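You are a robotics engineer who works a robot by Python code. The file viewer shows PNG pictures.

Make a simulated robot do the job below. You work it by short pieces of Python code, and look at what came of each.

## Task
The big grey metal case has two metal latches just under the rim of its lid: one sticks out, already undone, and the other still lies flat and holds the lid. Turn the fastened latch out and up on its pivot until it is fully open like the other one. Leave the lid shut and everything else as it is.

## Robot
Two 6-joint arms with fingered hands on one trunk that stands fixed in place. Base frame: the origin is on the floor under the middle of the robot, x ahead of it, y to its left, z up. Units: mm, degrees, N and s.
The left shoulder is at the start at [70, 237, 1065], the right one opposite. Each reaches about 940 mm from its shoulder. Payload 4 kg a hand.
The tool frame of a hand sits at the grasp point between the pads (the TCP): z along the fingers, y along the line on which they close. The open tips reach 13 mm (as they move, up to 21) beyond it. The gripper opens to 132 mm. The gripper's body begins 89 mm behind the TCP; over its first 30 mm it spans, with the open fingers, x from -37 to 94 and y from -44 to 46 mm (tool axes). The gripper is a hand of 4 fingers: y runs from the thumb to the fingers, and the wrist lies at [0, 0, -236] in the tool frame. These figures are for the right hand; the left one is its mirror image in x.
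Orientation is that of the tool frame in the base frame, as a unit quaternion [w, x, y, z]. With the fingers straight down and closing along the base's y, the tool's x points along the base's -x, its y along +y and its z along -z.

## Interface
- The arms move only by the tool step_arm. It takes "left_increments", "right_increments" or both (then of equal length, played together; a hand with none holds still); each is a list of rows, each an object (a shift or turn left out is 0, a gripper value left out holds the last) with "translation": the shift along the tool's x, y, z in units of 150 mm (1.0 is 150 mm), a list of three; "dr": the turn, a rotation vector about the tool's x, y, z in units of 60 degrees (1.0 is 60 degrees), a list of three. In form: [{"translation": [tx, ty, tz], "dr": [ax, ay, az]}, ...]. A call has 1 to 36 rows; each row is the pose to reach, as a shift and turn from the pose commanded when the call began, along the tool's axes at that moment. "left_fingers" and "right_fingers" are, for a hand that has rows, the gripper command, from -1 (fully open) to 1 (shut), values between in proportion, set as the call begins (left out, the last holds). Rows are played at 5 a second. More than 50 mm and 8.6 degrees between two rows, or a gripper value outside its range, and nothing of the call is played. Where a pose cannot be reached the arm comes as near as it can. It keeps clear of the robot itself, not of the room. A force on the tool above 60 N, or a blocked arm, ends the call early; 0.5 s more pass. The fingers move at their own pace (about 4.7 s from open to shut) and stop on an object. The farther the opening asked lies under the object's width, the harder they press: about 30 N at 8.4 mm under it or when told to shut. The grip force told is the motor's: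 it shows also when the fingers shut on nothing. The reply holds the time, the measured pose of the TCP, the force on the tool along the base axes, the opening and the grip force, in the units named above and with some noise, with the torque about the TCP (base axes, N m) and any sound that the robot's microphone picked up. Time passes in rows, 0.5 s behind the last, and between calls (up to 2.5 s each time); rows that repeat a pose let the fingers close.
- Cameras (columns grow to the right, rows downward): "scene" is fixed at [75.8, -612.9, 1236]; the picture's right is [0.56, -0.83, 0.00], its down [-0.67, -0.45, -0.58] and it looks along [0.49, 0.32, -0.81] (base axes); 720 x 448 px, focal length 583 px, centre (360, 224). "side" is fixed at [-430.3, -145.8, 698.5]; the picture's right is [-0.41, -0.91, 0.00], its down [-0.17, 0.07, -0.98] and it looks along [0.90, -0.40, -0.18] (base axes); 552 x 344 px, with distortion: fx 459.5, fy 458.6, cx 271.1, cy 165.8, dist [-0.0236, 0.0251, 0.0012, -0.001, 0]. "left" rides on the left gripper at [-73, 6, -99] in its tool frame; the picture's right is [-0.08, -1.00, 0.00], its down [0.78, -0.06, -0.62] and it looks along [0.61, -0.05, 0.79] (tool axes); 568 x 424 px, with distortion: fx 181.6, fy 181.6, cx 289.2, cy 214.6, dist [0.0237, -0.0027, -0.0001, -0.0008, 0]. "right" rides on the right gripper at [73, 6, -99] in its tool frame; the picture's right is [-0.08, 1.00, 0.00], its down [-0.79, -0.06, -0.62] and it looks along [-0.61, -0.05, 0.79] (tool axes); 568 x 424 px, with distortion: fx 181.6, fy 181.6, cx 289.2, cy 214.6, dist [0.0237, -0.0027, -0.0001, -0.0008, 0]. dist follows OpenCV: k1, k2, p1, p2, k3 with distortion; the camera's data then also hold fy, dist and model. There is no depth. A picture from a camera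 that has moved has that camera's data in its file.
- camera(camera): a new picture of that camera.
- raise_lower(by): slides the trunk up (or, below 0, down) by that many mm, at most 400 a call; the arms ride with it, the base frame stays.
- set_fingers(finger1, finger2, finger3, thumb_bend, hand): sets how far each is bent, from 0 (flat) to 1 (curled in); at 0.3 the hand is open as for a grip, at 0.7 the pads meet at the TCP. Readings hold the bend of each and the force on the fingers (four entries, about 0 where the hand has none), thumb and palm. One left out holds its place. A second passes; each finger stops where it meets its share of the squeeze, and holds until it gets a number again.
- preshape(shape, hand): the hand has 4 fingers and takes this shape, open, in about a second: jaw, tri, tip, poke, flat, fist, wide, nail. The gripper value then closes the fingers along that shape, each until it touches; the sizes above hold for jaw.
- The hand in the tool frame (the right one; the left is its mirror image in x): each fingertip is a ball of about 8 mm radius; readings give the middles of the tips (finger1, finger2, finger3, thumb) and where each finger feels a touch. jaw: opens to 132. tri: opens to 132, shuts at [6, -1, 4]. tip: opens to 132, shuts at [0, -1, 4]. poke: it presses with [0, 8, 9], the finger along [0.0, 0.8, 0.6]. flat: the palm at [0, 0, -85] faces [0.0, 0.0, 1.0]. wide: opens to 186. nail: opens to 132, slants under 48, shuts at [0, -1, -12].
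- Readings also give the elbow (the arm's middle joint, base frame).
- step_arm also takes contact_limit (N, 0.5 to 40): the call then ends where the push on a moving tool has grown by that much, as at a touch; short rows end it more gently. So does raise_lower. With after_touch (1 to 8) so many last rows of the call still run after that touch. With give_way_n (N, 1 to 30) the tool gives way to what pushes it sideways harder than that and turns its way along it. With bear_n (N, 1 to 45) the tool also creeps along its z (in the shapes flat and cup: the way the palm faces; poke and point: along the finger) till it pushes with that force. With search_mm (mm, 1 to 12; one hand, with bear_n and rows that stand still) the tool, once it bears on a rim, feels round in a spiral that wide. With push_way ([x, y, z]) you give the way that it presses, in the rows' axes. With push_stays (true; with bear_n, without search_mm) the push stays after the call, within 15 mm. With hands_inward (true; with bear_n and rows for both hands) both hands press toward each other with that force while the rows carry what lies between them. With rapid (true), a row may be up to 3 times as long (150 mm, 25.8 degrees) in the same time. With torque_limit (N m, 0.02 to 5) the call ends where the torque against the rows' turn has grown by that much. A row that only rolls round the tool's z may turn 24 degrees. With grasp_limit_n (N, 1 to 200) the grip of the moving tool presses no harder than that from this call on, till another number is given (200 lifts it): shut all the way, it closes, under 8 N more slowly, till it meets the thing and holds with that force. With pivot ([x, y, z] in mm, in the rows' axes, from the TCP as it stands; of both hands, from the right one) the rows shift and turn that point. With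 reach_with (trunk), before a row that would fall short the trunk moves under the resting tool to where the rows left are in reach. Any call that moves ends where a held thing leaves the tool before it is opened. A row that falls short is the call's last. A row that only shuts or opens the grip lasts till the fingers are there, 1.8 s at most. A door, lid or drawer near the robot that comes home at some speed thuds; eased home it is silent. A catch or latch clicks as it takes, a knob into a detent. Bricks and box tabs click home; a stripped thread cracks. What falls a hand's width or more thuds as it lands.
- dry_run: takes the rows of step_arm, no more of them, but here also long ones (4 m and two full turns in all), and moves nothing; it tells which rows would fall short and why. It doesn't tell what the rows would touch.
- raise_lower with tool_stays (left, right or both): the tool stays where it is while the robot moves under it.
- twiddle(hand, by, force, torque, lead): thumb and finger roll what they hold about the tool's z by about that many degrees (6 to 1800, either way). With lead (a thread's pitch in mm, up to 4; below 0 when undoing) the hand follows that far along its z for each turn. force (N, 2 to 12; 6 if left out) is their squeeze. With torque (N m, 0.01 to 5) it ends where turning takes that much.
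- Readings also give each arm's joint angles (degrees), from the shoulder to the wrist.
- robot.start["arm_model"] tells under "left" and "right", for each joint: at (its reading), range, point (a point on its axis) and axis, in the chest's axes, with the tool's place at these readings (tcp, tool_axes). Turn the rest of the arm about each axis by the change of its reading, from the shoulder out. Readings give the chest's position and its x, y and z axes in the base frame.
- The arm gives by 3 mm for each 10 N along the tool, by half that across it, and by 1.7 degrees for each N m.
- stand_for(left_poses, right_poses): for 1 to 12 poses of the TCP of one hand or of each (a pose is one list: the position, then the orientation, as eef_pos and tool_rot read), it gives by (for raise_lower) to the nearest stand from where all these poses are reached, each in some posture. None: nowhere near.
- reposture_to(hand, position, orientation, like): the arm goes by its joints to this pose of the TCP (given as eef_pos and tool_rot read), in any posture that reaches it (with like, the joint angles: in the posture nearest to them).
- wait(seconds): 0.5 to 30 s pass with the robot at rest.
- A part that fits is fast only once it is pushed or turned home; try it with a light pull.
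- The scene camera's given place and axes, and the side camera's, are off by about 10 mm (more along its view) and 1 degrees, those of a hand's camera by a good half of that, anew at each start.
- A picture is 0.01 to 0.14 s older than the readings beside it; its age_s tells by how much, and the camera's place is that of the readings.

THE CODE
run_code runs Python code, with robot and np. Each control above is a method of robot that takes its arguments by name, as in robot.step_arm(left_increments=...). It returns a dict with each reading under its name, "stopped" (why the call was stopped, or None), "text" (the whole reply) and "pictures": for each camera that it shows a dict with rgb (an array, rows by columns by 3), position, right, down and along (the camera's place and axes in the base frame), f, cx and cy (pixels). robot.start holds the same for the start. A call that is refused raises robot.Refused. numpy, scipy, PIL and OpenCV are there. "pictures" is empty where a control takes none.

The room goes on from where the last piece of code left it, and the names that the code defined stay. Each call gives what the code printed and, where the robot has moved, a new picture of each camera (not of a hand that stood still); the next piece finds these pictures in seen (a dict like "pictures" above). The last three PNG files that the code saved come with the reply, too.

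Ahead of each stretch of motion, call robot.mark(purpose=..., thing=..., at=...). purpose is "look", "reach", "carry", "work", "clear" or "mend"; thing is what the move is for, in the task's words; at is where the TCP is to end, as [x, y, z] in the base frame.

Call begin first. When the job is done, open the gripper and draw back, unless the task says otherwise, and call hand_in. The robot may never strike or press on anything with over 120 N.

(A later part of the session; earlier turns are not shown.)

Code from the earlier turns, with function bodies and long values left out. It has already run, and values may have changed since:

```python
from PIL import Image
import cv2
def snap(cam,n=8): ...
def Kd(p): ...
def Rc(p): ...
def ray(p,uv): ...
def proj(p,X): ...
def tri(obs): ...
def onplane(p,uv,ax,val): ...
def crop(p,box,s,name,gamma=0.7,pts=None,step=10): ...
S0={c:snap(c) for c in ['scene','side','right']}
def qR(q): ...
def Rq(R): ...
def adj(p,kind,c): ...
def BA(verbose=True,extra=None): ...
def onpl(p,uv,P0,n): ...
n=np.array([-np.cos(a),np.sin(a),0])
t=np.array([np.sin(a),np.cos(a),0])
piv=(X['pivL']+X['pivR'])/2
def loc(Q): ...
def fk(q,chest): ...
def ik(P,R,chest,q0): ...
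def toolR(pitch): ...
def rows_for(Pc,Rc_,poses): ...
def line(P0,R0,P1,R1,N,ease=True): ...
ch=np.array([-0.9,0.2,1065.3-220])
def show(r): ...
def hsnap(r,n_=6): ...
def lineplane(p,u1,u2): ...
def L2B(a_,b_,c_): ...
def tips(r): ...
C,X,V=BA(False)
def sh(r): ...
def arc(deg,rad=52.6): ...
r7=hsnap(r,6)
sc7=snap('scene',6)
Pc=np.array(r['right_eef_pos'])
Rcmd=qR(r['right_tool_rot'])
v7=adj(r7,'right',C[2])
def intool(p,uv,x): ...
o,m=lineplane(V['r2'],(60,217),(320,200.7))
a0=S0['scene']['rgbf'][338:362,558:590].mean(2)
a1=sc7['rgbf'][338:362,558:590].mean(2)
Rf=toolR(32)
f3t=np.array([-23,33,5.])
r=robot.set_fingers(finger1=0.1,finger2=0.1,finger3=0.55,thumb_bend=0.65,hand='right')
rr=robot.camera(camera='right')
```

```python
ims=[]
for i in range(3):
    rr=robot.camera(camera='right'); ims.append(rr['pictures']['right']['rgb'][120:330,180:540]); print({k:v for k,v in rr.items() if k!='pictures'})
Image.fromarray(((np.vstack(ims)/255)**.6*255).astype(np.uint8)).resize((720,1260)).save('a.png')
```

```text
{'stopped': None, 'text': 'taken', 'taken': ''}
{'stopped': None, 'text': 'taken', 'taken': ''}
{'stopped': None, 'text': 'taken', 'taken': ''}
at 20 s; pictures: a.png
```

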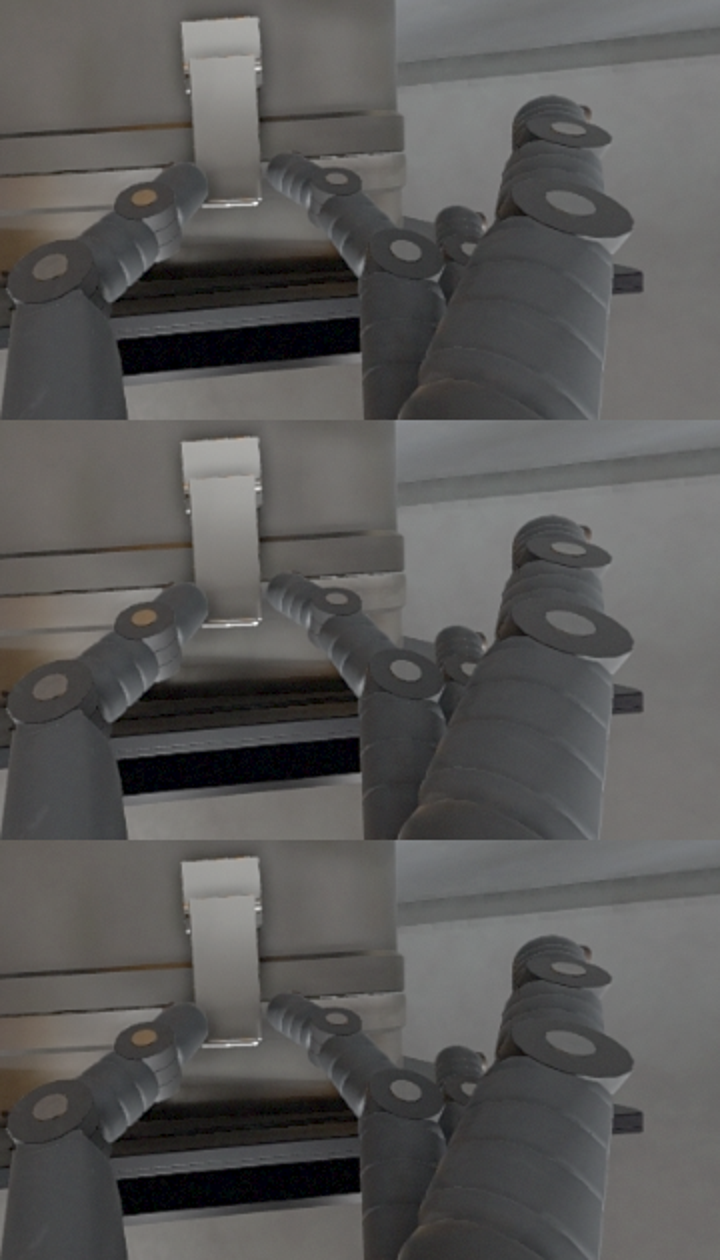

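```python
f3t=np.array([-23,33,11.])
Pa=L2B(8,-1,71)-Rf@f3t
print(loc(Pc),loc(Pa))
robot.mark(purpose='mend',thing='the fastened latch',at=Pa.round(1).tolist())
r=robot.step_arm(right_increments=rows_for(Pc,Rcmd,line(Pc,Rcmd,Pa,Rf,18)),contact_limit=5,grasp_limit_n=200)
if not r['stopped']: Pc,Rcmd=Pa.copy(),Rf.copy()
sh(r)
r8=hsnap(r,4); sc8=snap('scene',4)
crop(r8,(240,100,420,280),6,'a.png',0.7)
crop(sc8,(500,290,640,430),7,'b.png',0.6)
```

```text
[29.5  0.3 48.7] [ 29.5 -34.   57.3]
clock: 23.5
right_eef_pos: [556.6, -705.2, 370.7]
right_tool_rot: [0.481, 0.062, 0.874, -0.035]
right_contact_force: [-0.3, 0.1, 0.2]
right_wrist_torque: [-0.02, -0.02, 0.0]
right_width: 98.7
right_grasp_force: 0.0
right_shape: fingers
right_bend: [0.1, 0.11, 0.55, 0.65]
right_finger forces: [0.0, 0.1, 0.0, 0.1, 0.0, 0.0]
right_fingertips: [[23.4, 93.4, -6.2], [-0.8, 93.5, -6.0], [-22.9, 32.3, 5.0], [0.3, -16.9, 2.5]]
right_joint angles: [-5.6, 54.2, 0.0, 62.7, 105.9, -17.8, -143.2]
right_elbow: [82.8, -528.9, 633.8]
right joints allow a turn about the tool's z of: [320.0, -30.0]
[[46.9, 60.1, 40.7], [33.8, 60.3, 61.1], [12.6, -0.9, 73.9], [27.1, -50.1, 55.7]] None
at 24 s; pictures: scene, right, side, a.png, b.png
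```

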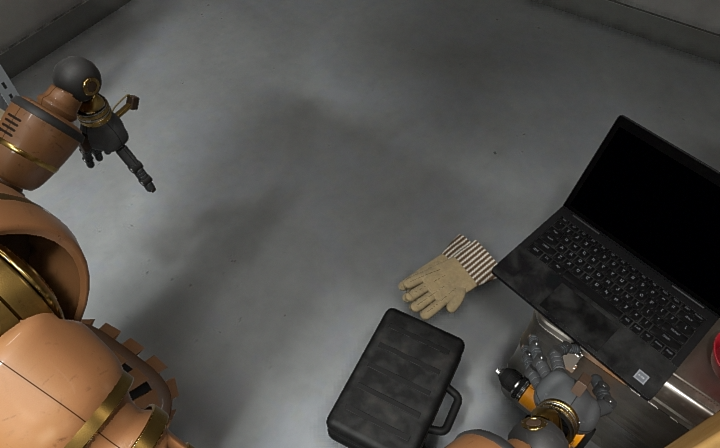

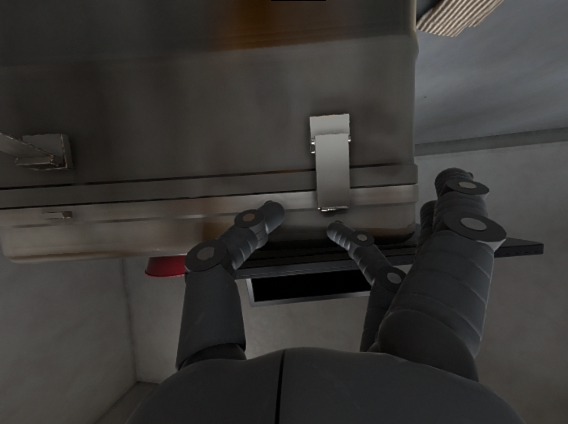

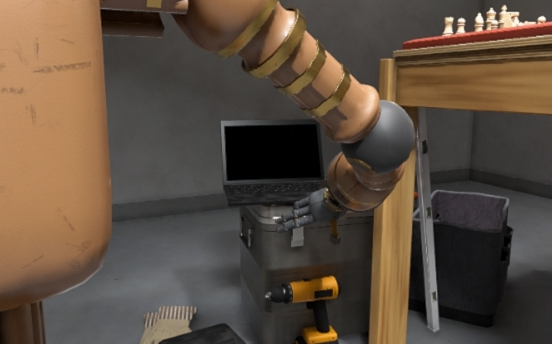

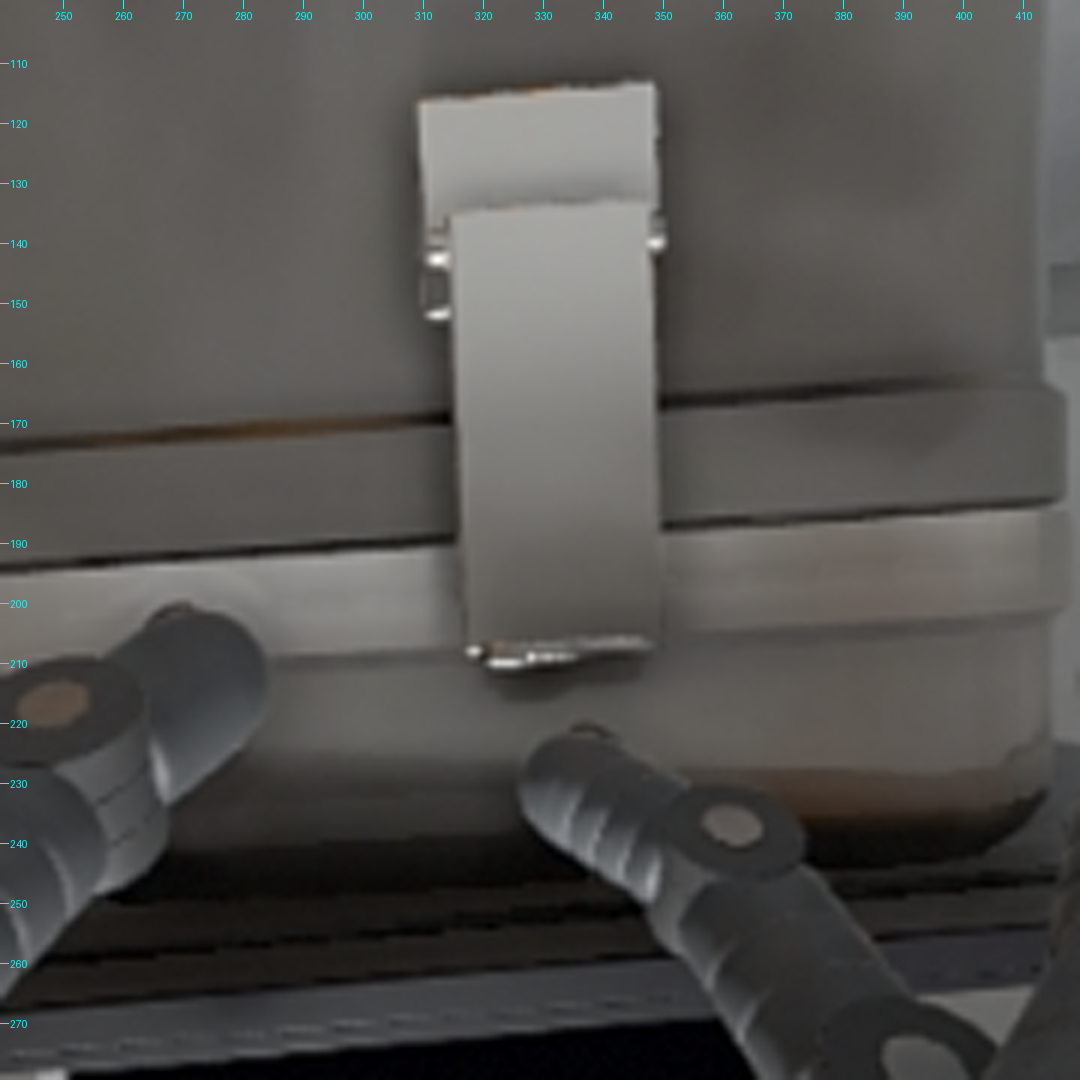

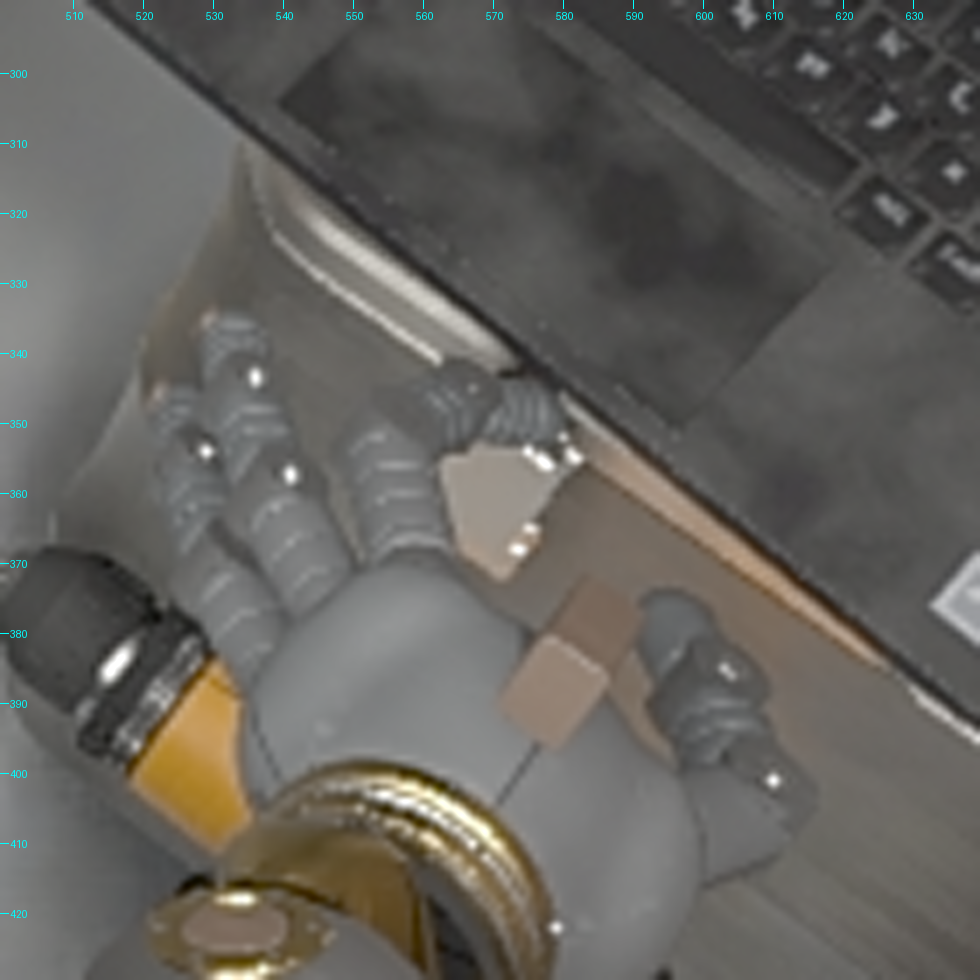

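```python
f3t=np.array([-23,32.7,5.])
def F3(a_,c_,b_=-1.5,R=None):
    R=Rf if R is None else R
    return (L2B(a_,b_,c_)-R@f3t,R)
ps=[F3(9,71.7),F3(5,69.3),F3(1.5,67.2),F3(0,65.3),F3(-.3,63.5),F3(-.5,61.7),F3(-.5,60)]
robot.mark(purpose='work',thing='the fastened latch',at=ps[-1][0].round(1).tolist())
r=robot.step_arm(right_increments=rows_for(Pc,Rcmd,ps),contact_limit=32)
if not r['stopped']: Pc,Rcmd=ps[-1]
sh(r)
def FL(r):
    f=np.array(r['right_contact_force']);return np.round([f@n,f@t,f[2]],1)
print('force n,t,z',FL(r))
r9=hsnap(r,4); sc9=snap('scene',4)
crop(r9,(240,100,420,280),6,'a.png',0.7)
crop(sc9,(500,290,640,430),7,'b.png',0.6)
```

```text
clock: 25.4
right_eef_pos: [564.5, -706.6, 360.8]
right_tool_rot: [0.487, 0.058, 0.871, -0.031]
right_contact_force: [-13.0, 1.1, 5.4]
right_wrist_torque: [0.18, -0.37, 0.41]
right_width: 98.8
right_grasp_force: 7.5
right_shape: fingers
right_bend: [0.1, 0.11, 0.56, 0.65]
right_finger forces: [0.1, 0.0, 14.6, 0.0, 0.1, 0.0]
right_fingertips: [[23.4, 93.4, -6.2], [-0.8, 93.5, -6.0], [-23.0, 31.9, 5.4], [0.3, -16.9, 2.5]]
right_touch: [-, -, [-25.8, 32.1, 13.7], -]
right_joint angles: [-1.0, 51.4, 0.0, 57.3, 110.1, -20.5, -151.9]
right_elbow: [94.6, -520.0, 620.8]
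right joints allow a turn about the tool's z of: [320.0, -20.0]
[[39.7, 59.8, 31.0], [26.9, 60.0, 51.5], [4.8, -1.4, 64.3], [18.9, -50.4, 45.8]] None
force n,t,z [13.  -0.8  5.4]
at 25 s; pictures: scene, right, side, a.png, b.png
```

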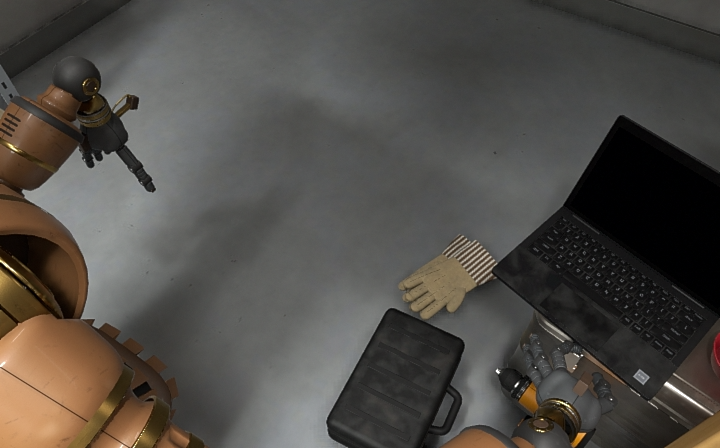

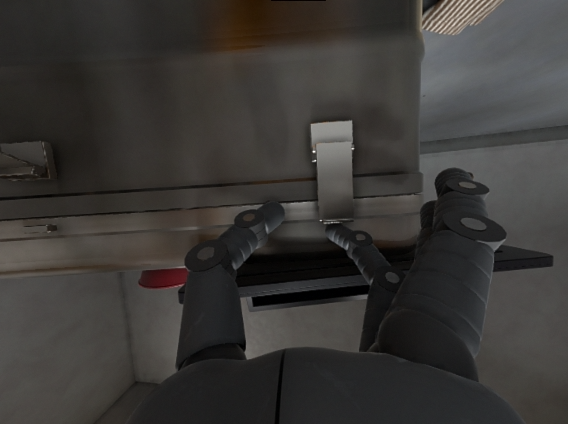

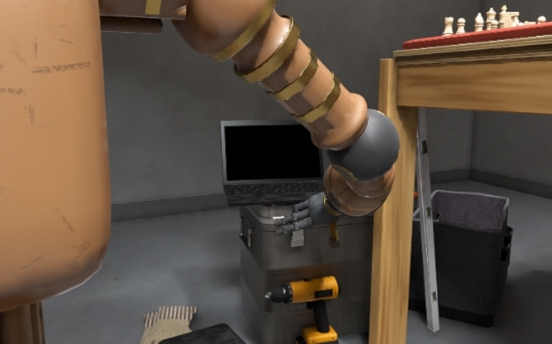

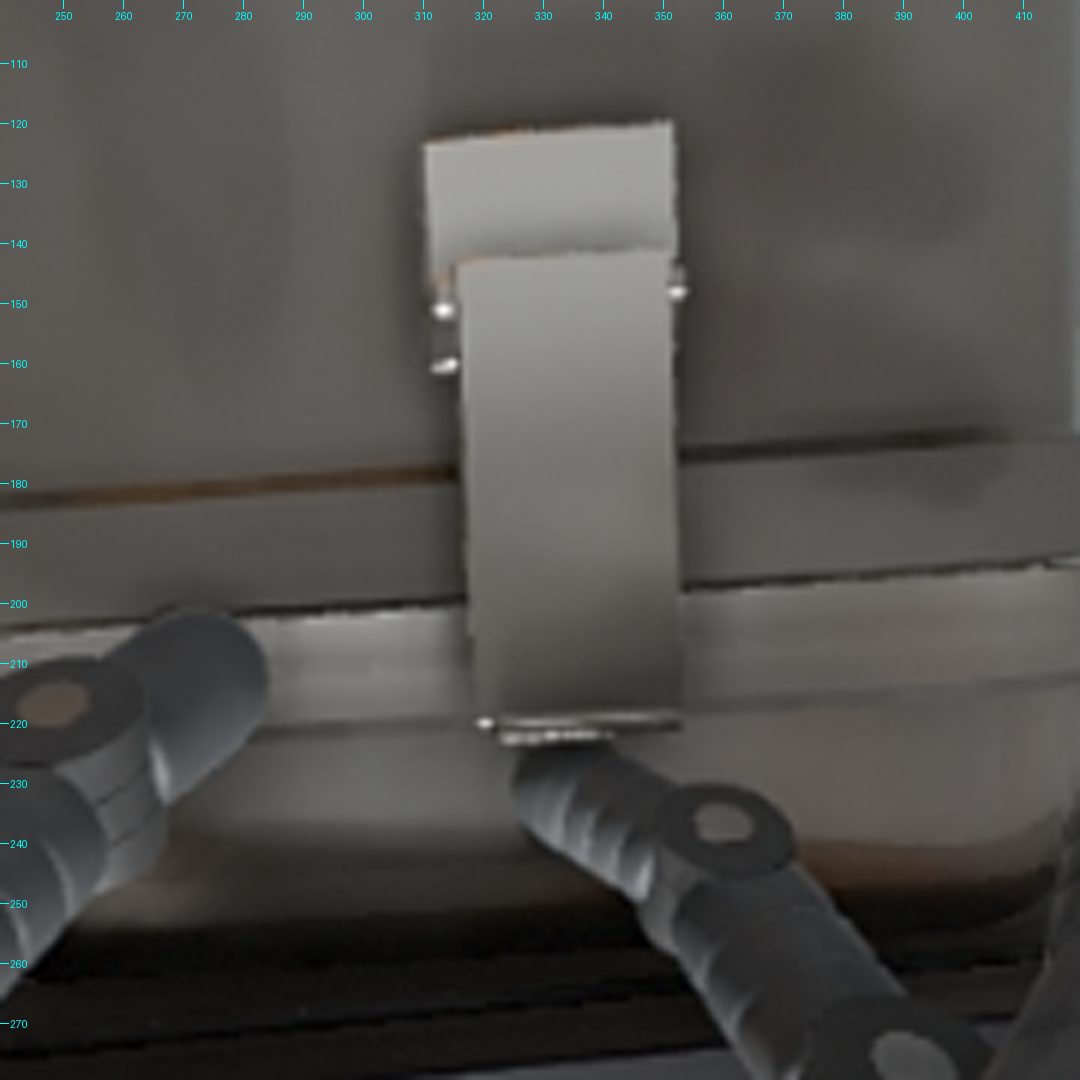

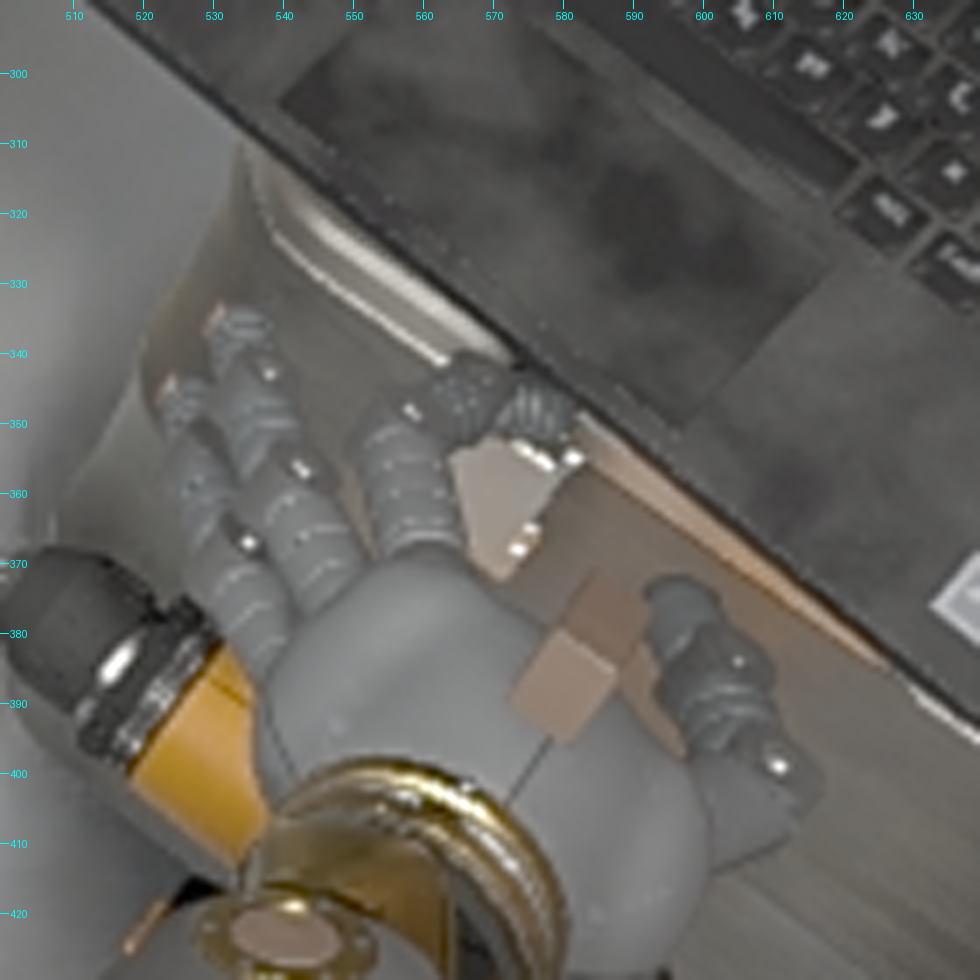

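```python
ps=[F3(1.5,58.5),F3(2.5,56.5)]
robot.mark(purpose='work',thing='the fastened latch',at=ps[-1][0].round(1).tolist())
r=robot.step_arm(right_increments=rows_for(Pc,Rcmd,ps))
if not r['stopped']: Pc,Rcmd=ps[-1]
sh(r);print('force n,t,z',FL(r))
r9=hsnap(r,2); sc9=snap('scene',2)
crop(r9,(280,170,400,270),9,'a.png',0.7)
crop(sc9,(530,315,610,395),12,'b.png',0.6)
```

```text
clock: 26.3
right_eef_pos: [566.2, -706.9, 360.9]
right_tool_rot: [0.489, 0.062, 0.869, -0.03]
right_contact_force: [-8.7, 1.2, 11.1]
right_wrist_torque: [0.3, -0.45, 0.28]
right_width: 98.7
right_grasp_force: 8.3
right_shape: fingers
right_bend: [0.1, 0.11, 0.56, 0.65]
right_finger forces: [0.1, 0.1, 17.2, 0.1, 0.0, 0.1]
right_fingertips: [[23.4, 93.4, -6.2], [-0.8, 93.5, -6.0], [-23.4, 30.6, 5.9], [0.3, -16.9, 2.5]]
right_touch: [-, -, [-22.6, 31.3, 13.7], -]
right_joint angles: [-0.9, 51.1, 0.0, 57.2, 110.7, -20.2, -152.2]
right_elbow: [96.0, -513.5, 618.2]
right joints allow a turn about the tool's z of: [320.0, -20.0]
[[37.3, 59.9, 31.5], [24.6, 59.9, 52.1], [2.3, -3.0, 64.7], [17.3, -50.4, 45.8]] None
force n,t,z [ 8.8 -0.1 11.1]
at 26 s; pictures: scene, side, a.png, b.png
```

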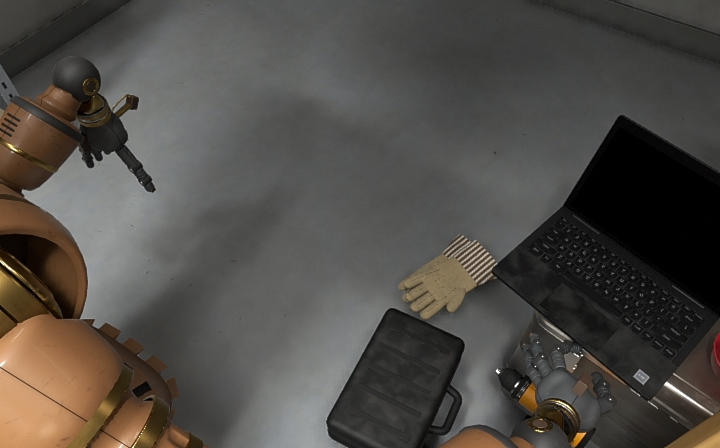

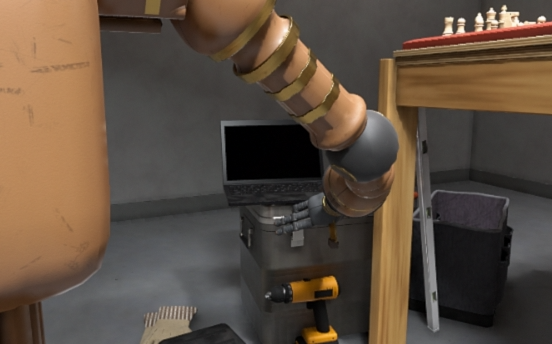

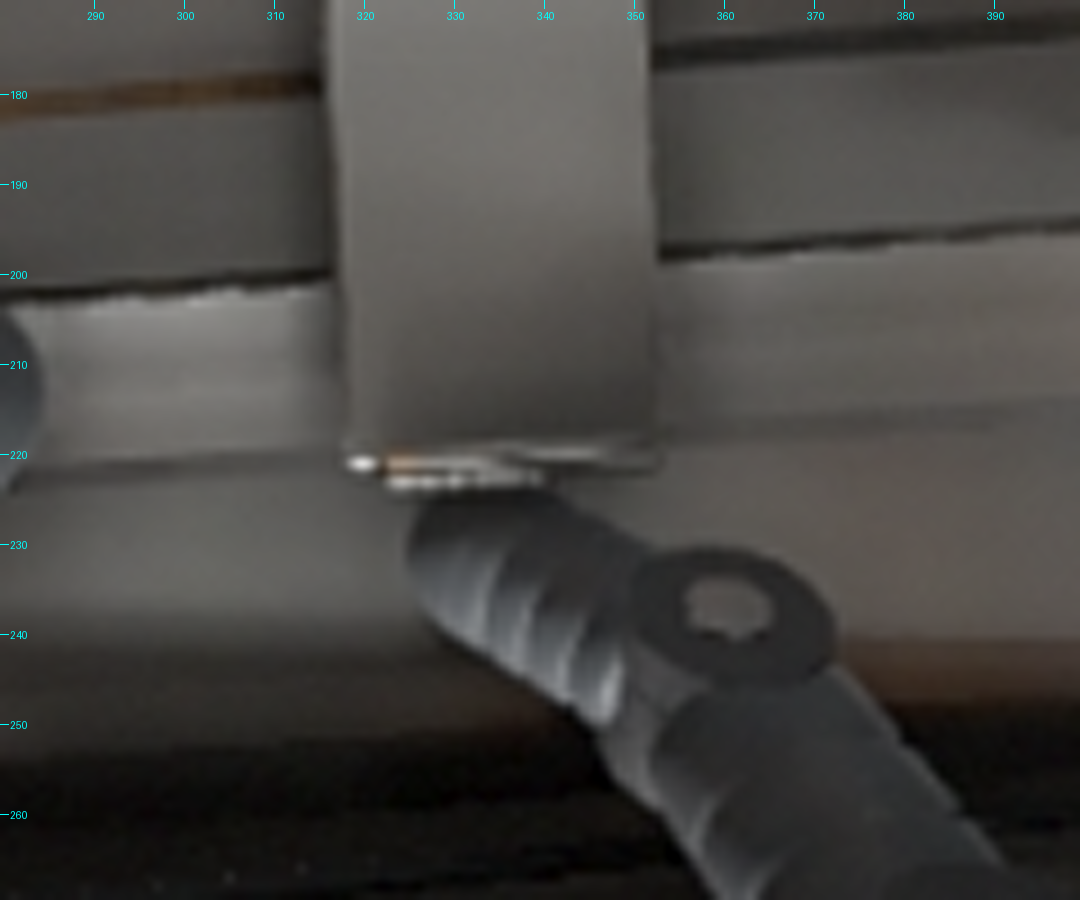

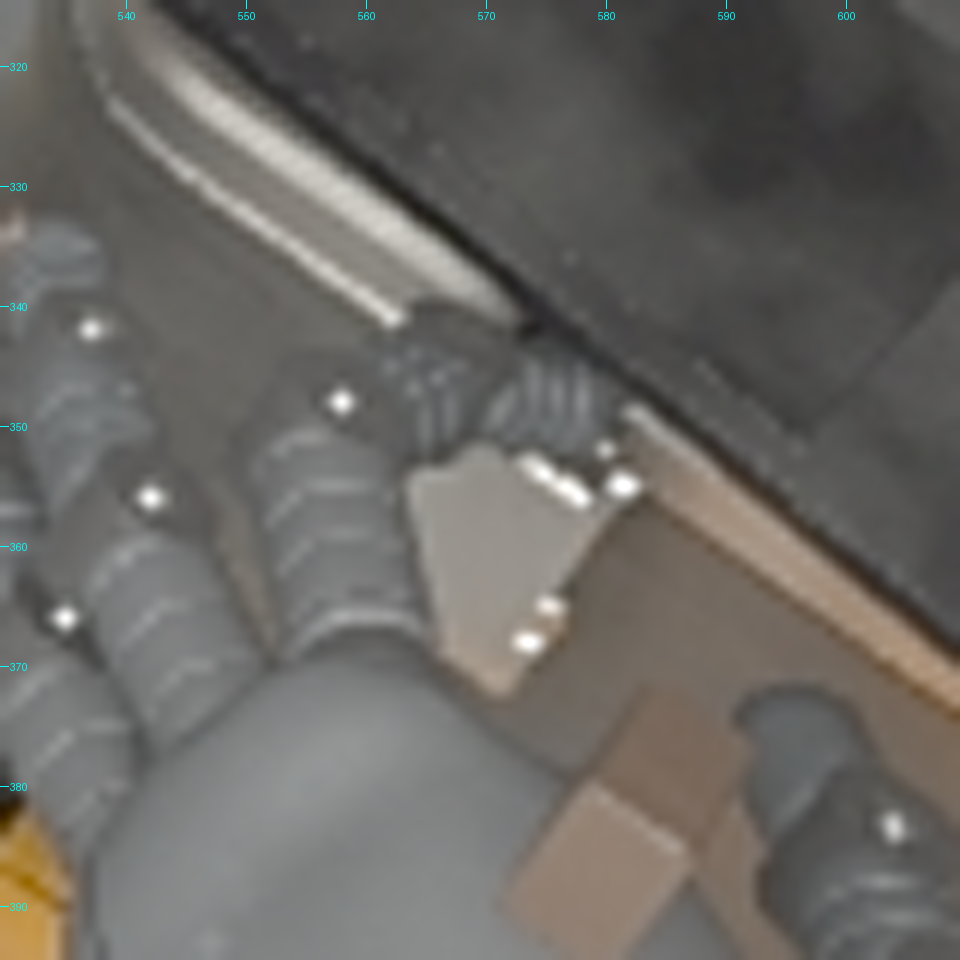

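```python
ps=[F3(*x) for x in [(3.5,52.5),(5,49),(8,48),(11.5,47.7),(15,47.5),(19,47.5),(23,47.5),(26,47.5)]]
robot.mark(purpose='work',thing='the fastened latch',at=ps[-1][0].round(1).tolist())
r=robot.step_arm(right_increments=rows_for(Pc,Rcmd,ps))
if not r['stopped']: Pc,Rcmd=ps[-1]
sh(r);print('force n,t,z',FL(r))
r9=hsnap(r,2); sc9=snap('scene',2)
crop(r9,(260,120,420,280),7,'a.png',0.7)
crop(sc9,(520,315,610,405),11,'b.png',0.6)
```

```text
clock: 28.4
right_eef_pos: [543.8, -703.1, 356.4]
right_tool_rot: [0.495, 0.065, 0.866, -0.027]
right_contact_force: [-7.7, 0.5, 20.9]
right_wrist_torque: [0.6, -0.58, 0.24]
right_width: 98.8
right_grasp_force: 11.1
right_shape: fingers
right_bend: [0.1, 0.11, 0.56, 0.65]
right_finger forces: [0.0, 0.0, 22.4, 0.0, 0.1, 0.0]
right_fingertips: [[23.4, 93.4, -6.2], [-0.8, 93.5, -6.0], [-23.4, 30.6, 5.9], [0.3, -16.9, 2.5]]
right_touch: [-, -, [-18.0, 31.0, 13.8], -]
right_joint angles: [-6.6, 52.7, 0.0, 60.6, 120.3, -17.5, -157.8]
right_elbow: [75.7, -521.0, 622.6]
right joints allow a turn about the tool's z of: [330.0, -20.0]
[[59.6, 60.7, 27.7], [47.1, 60.4, 48.4], [25.2, -2.6, 60.7], [40.0, -49.8, 41.2]] None
force n,t,z [ 7.7 -0.6 20.9]
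at 28 s; pictures: scene, right, side, a.png, b.png
```

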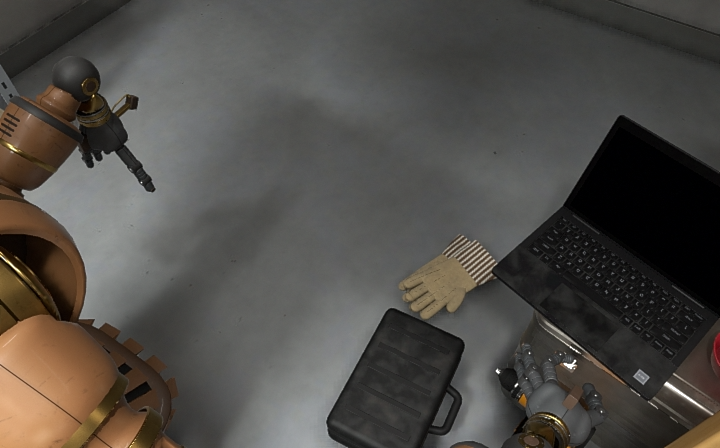

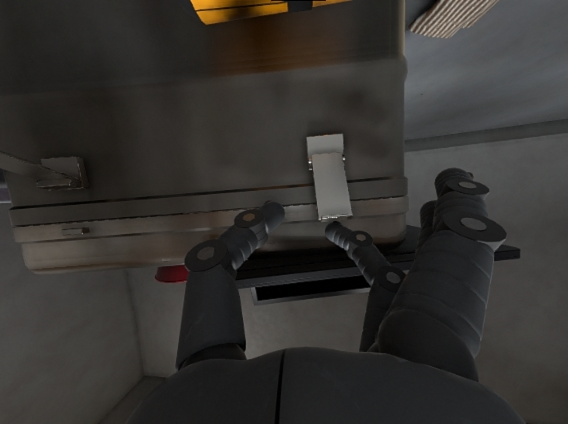

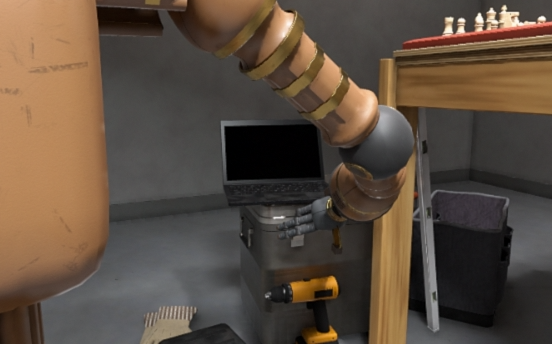

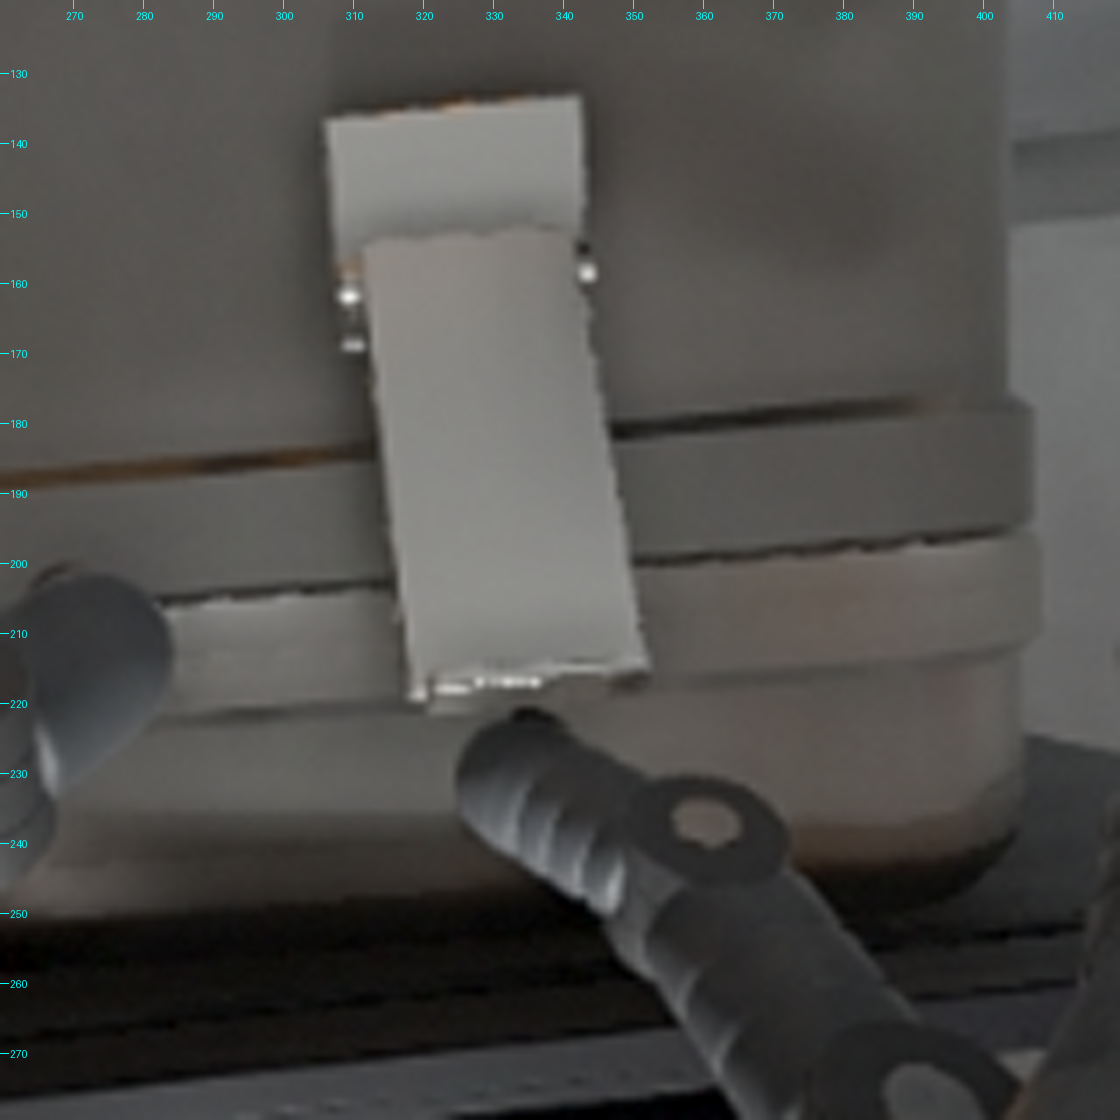

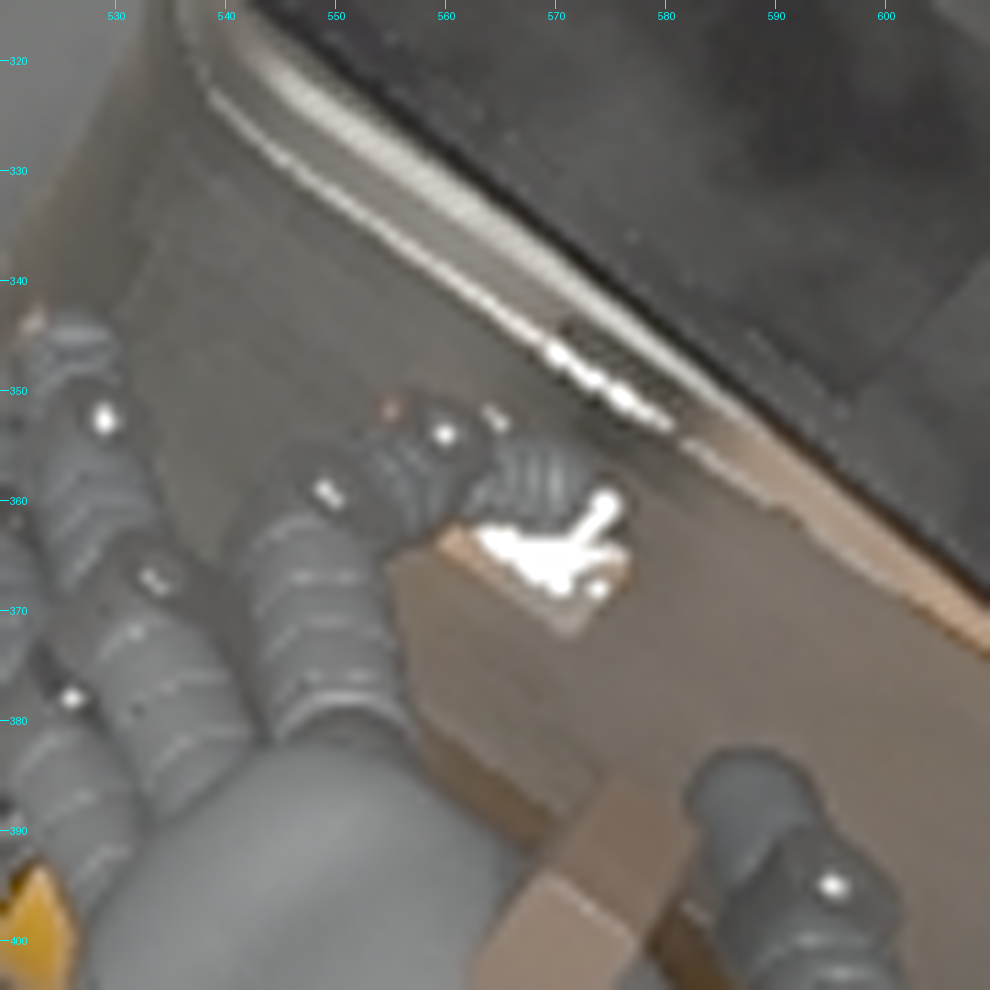

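```python
def FA(deg,rad):
    b=np.radians(deg);R=toolR(32+8*np.clip((deg-25)/60,0,1))
    return F3(3+rad*np.sin(b),-0.3+rad*np.cos(b),-1.5,R)
ps=[FA(*x) for x in [(29,54.5),(34,56),(40,57),(46,57.5),(52,58),(58,57.7),(64,57),(70,56),(76,54.5),(81,53),(84,52)]]
q=r['right_joint angles']
for P_,R_ in ps:
    q,c=ik(P_,R_,ch,q)
    assert q[6]>-168 and q[4]<160,q
robot.mark(purpose='work',thing='the fastened latch',at=ps[-1][0].round(1).tolist())
r=robot.step_arm(right_increments=rows_for(Pc,Rcmd,ps))
if not r['stopped']: Pc,Rcmd=ps[-1]
sh(r);print('force n,t,z',FL(r))
r9=hsnap(r,3); sc9=snap('scene',3); sd9=snap('side',3)
crop(r9,(260,150,420,310),7,'a.png',0.7)
crop(sc9,(500,325,600,425),10,'b.png',0.6)
crop(sd9,(260,200,340,280),12,'c.png',0.6)
```

```text
clock: 31.0
right_eef_pos: [512.9, -700.1, 303.6]
right_tool_rot: [0.423, 0.063, 0.903, -0.029]
right_contact_force: [0.1, -0.4, -0.1]
right_wrist_torque: [0.03, -0.02, 0.01]
right_width: 98.7
right_grasp_force: 0.0
right_shape: fingers
right_bend: [0.1, 0.11, 0.55, 0.66]
right_finger forces: [0.0, 0.0, 0.1, 0.0, 0.1, 0.0]
right_fingertips: [[23.4, 93.4, -6.2], [-0.8, 93.5, -6.0], [-22.8, 33.4, 5.8], [0.3, -16.9, 2.5]]
right_joint angles: [-6.7, 51.0, 0.0, 58.4, 101.0, -21.4, -142.6]
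right_elbow: [74.3, -515.4, 616.8]
right joints allow a turn about the tool's z of: [310.0, -30.0]
[[93.2, 58.9, -23.7], [77.6, 59.1, -5.3], [54.2, -0.9, 4.0], [71.3, -51.3, -11.6]] None
force n,t,z [-0.2 -0.4 -0.1]
at 31 s; pictures: scene, right, side, a.png, b.png, c.png
```

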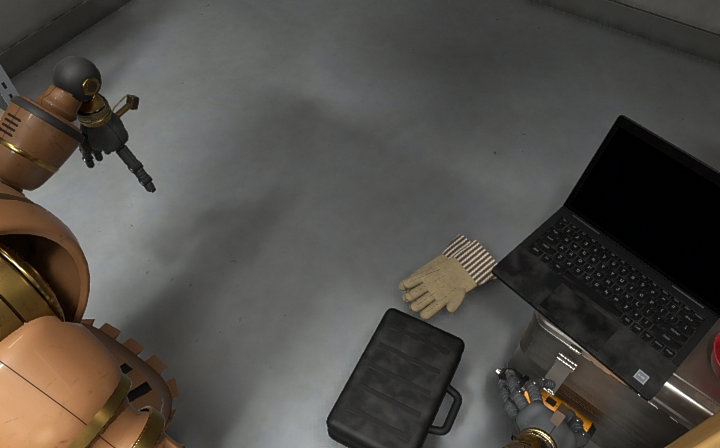

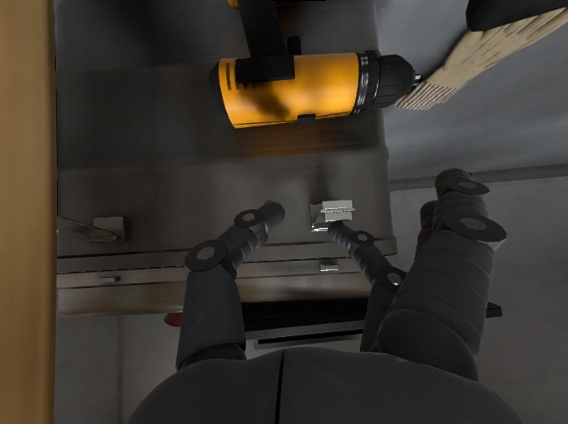

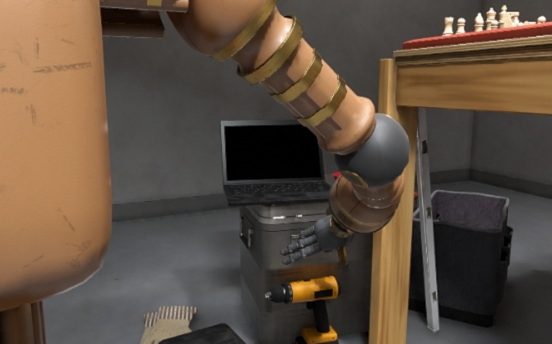

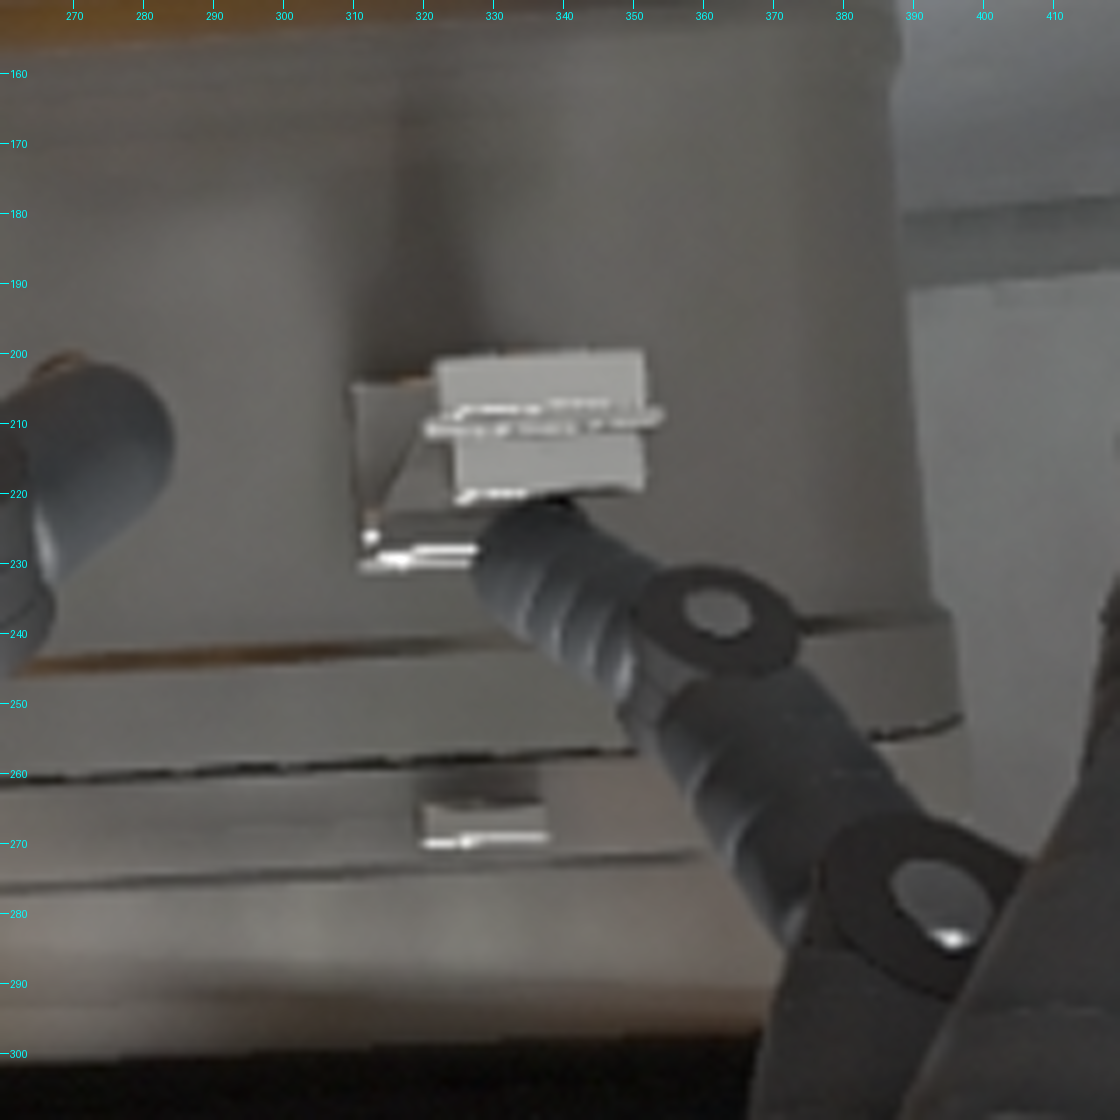

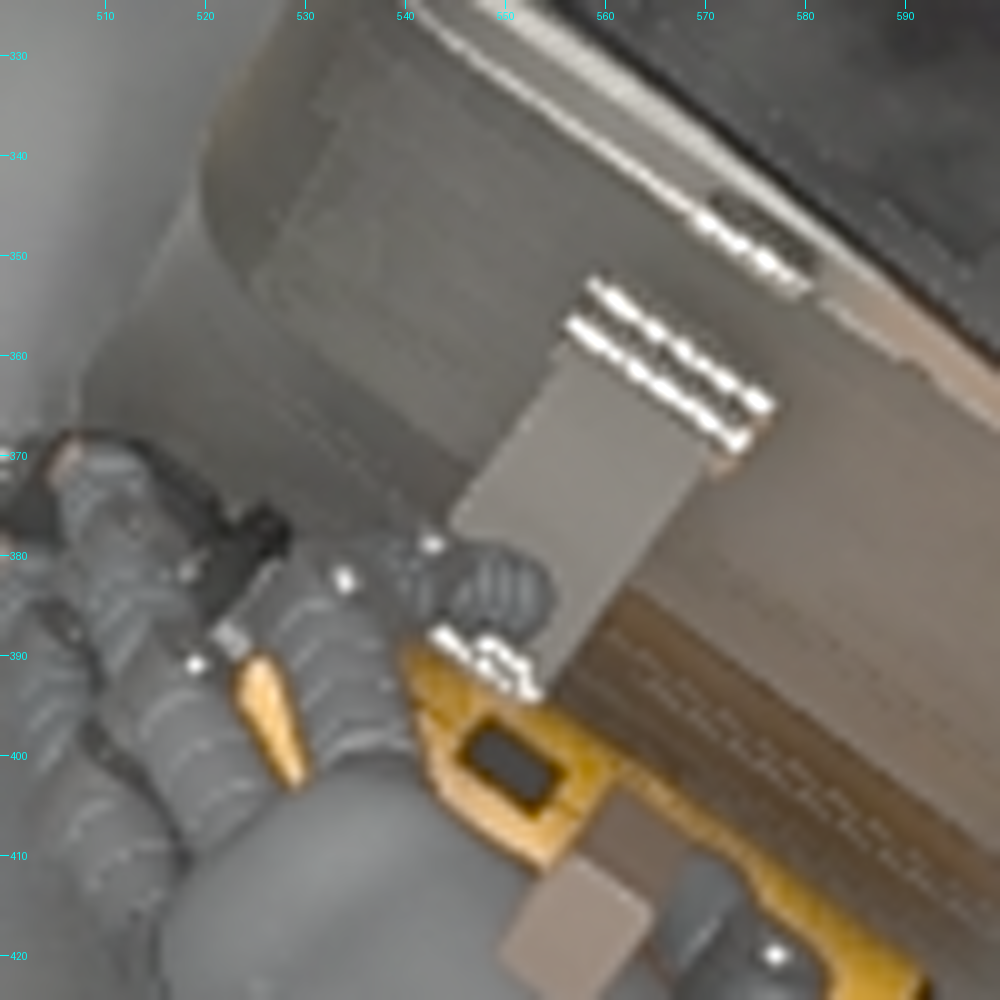

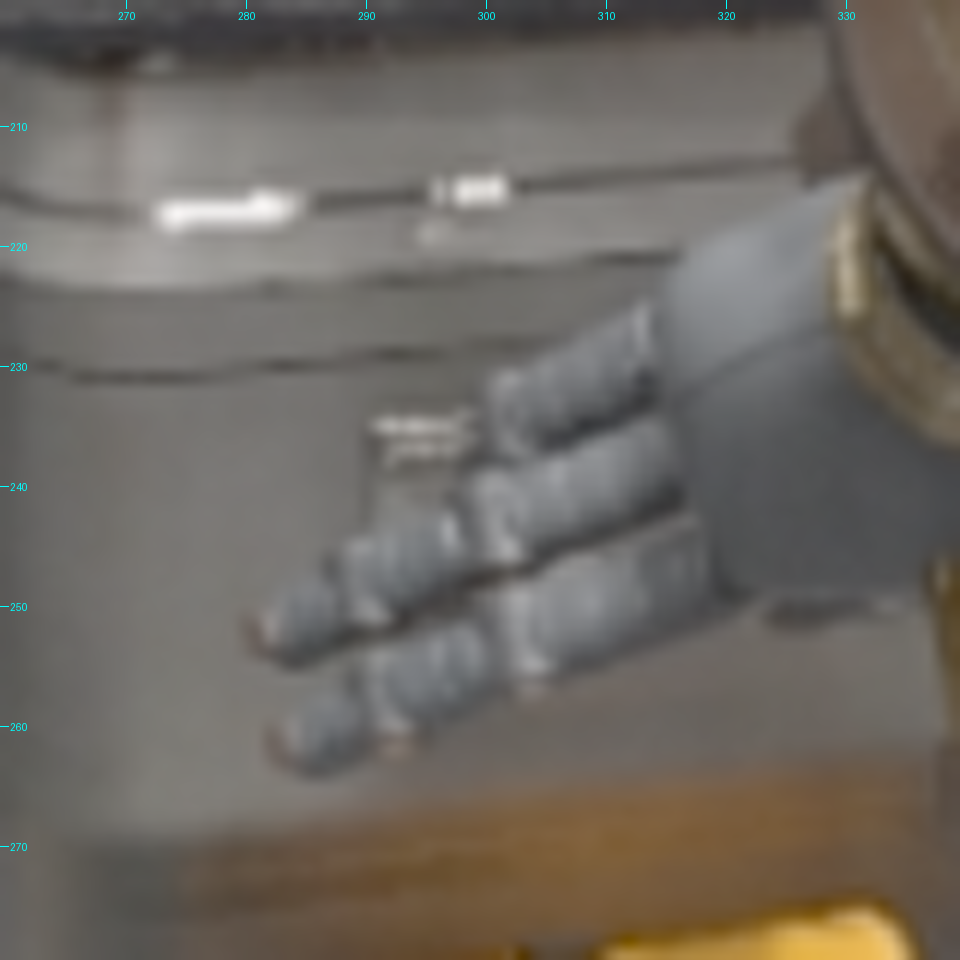

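```python
ps=[FA(x,52) for x in (87,90,92.5,95,97,99,101,103,105)]
robot.mark(purpose='work',thing='the fastened latch',at=FA(97,52)[0].round(1).tolist())
r=robot.step_arm(right_increments=rows_for(Pc,Rcmd,ps),contact_limit=4)
if not r['stopped']: Pc,Rcmd=ps[-1]
else: Pc=np.array(r['right_eef_pos']);Rcmd=qR(r['right_tool_rot'])
sh(r);print('force n,t,z',FL(r))
r10=hsnap(r,4); sc10=snap('scene',4)
crop(r10,(260,150,420,310),7,'a.png',0.7)
crop(sc10,(500,325,600,425),10,'b.png',0.6)
```

```text
clock: 33.1
right_eef_pos: [513.6, -699.4, 291.4]
right_tool_rot: [0.423, 0.064, 0.903, -0.028]
right_contact_force: [-0.7, 0.8, 2.5]
right_wrist_torque: [0.04, -0.06, -0.04]
right_width: 98.8
right_grasp_force: 1.3
right_shape: fingers
right_bend: [0.1, 0.11, 0.55, 0.66]
right_finger forces: [0.0, 0.0, 2.2, 0.0, 0.0, 0.0]
right_fingertips: [[23.4, 93.4, -6.2], [-0.8, 93.5, -6.0], [-22.6, 32.7, 5.8], [0.3, -16.9, 2.5]]
right_touch: [-, -, [-17.1, 32.4, 9.1], -]
right_joint angles: [-4.3, 49.2, 0.0, 55.0, 102.9, -22.4, -147.2]
right_elbow: [83.8, -508.6, 607.5]
right joints allow a turn about the tool's z of: [320.0, -20.0]
stopped in row 8 (right hand): the force on the tool changed by as much as was asked; the commanded pose now lies on the row's line, as far along as the tool got
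[[92.5, 59.8, -35.7], [76.9, 59.9, -17.2], [53.7, -0.9, -8.2], [70.7, -50.5, -23.9]] stopped in row 8 (right hand): the force on the tool changed by as much as was asked; the commanded pose now lies on the row's line, as far along as the tool got
force n,t,z [0.8 0.7 2.5]
at 33 s; pictures: scene, right, side, a.png, b.png
```

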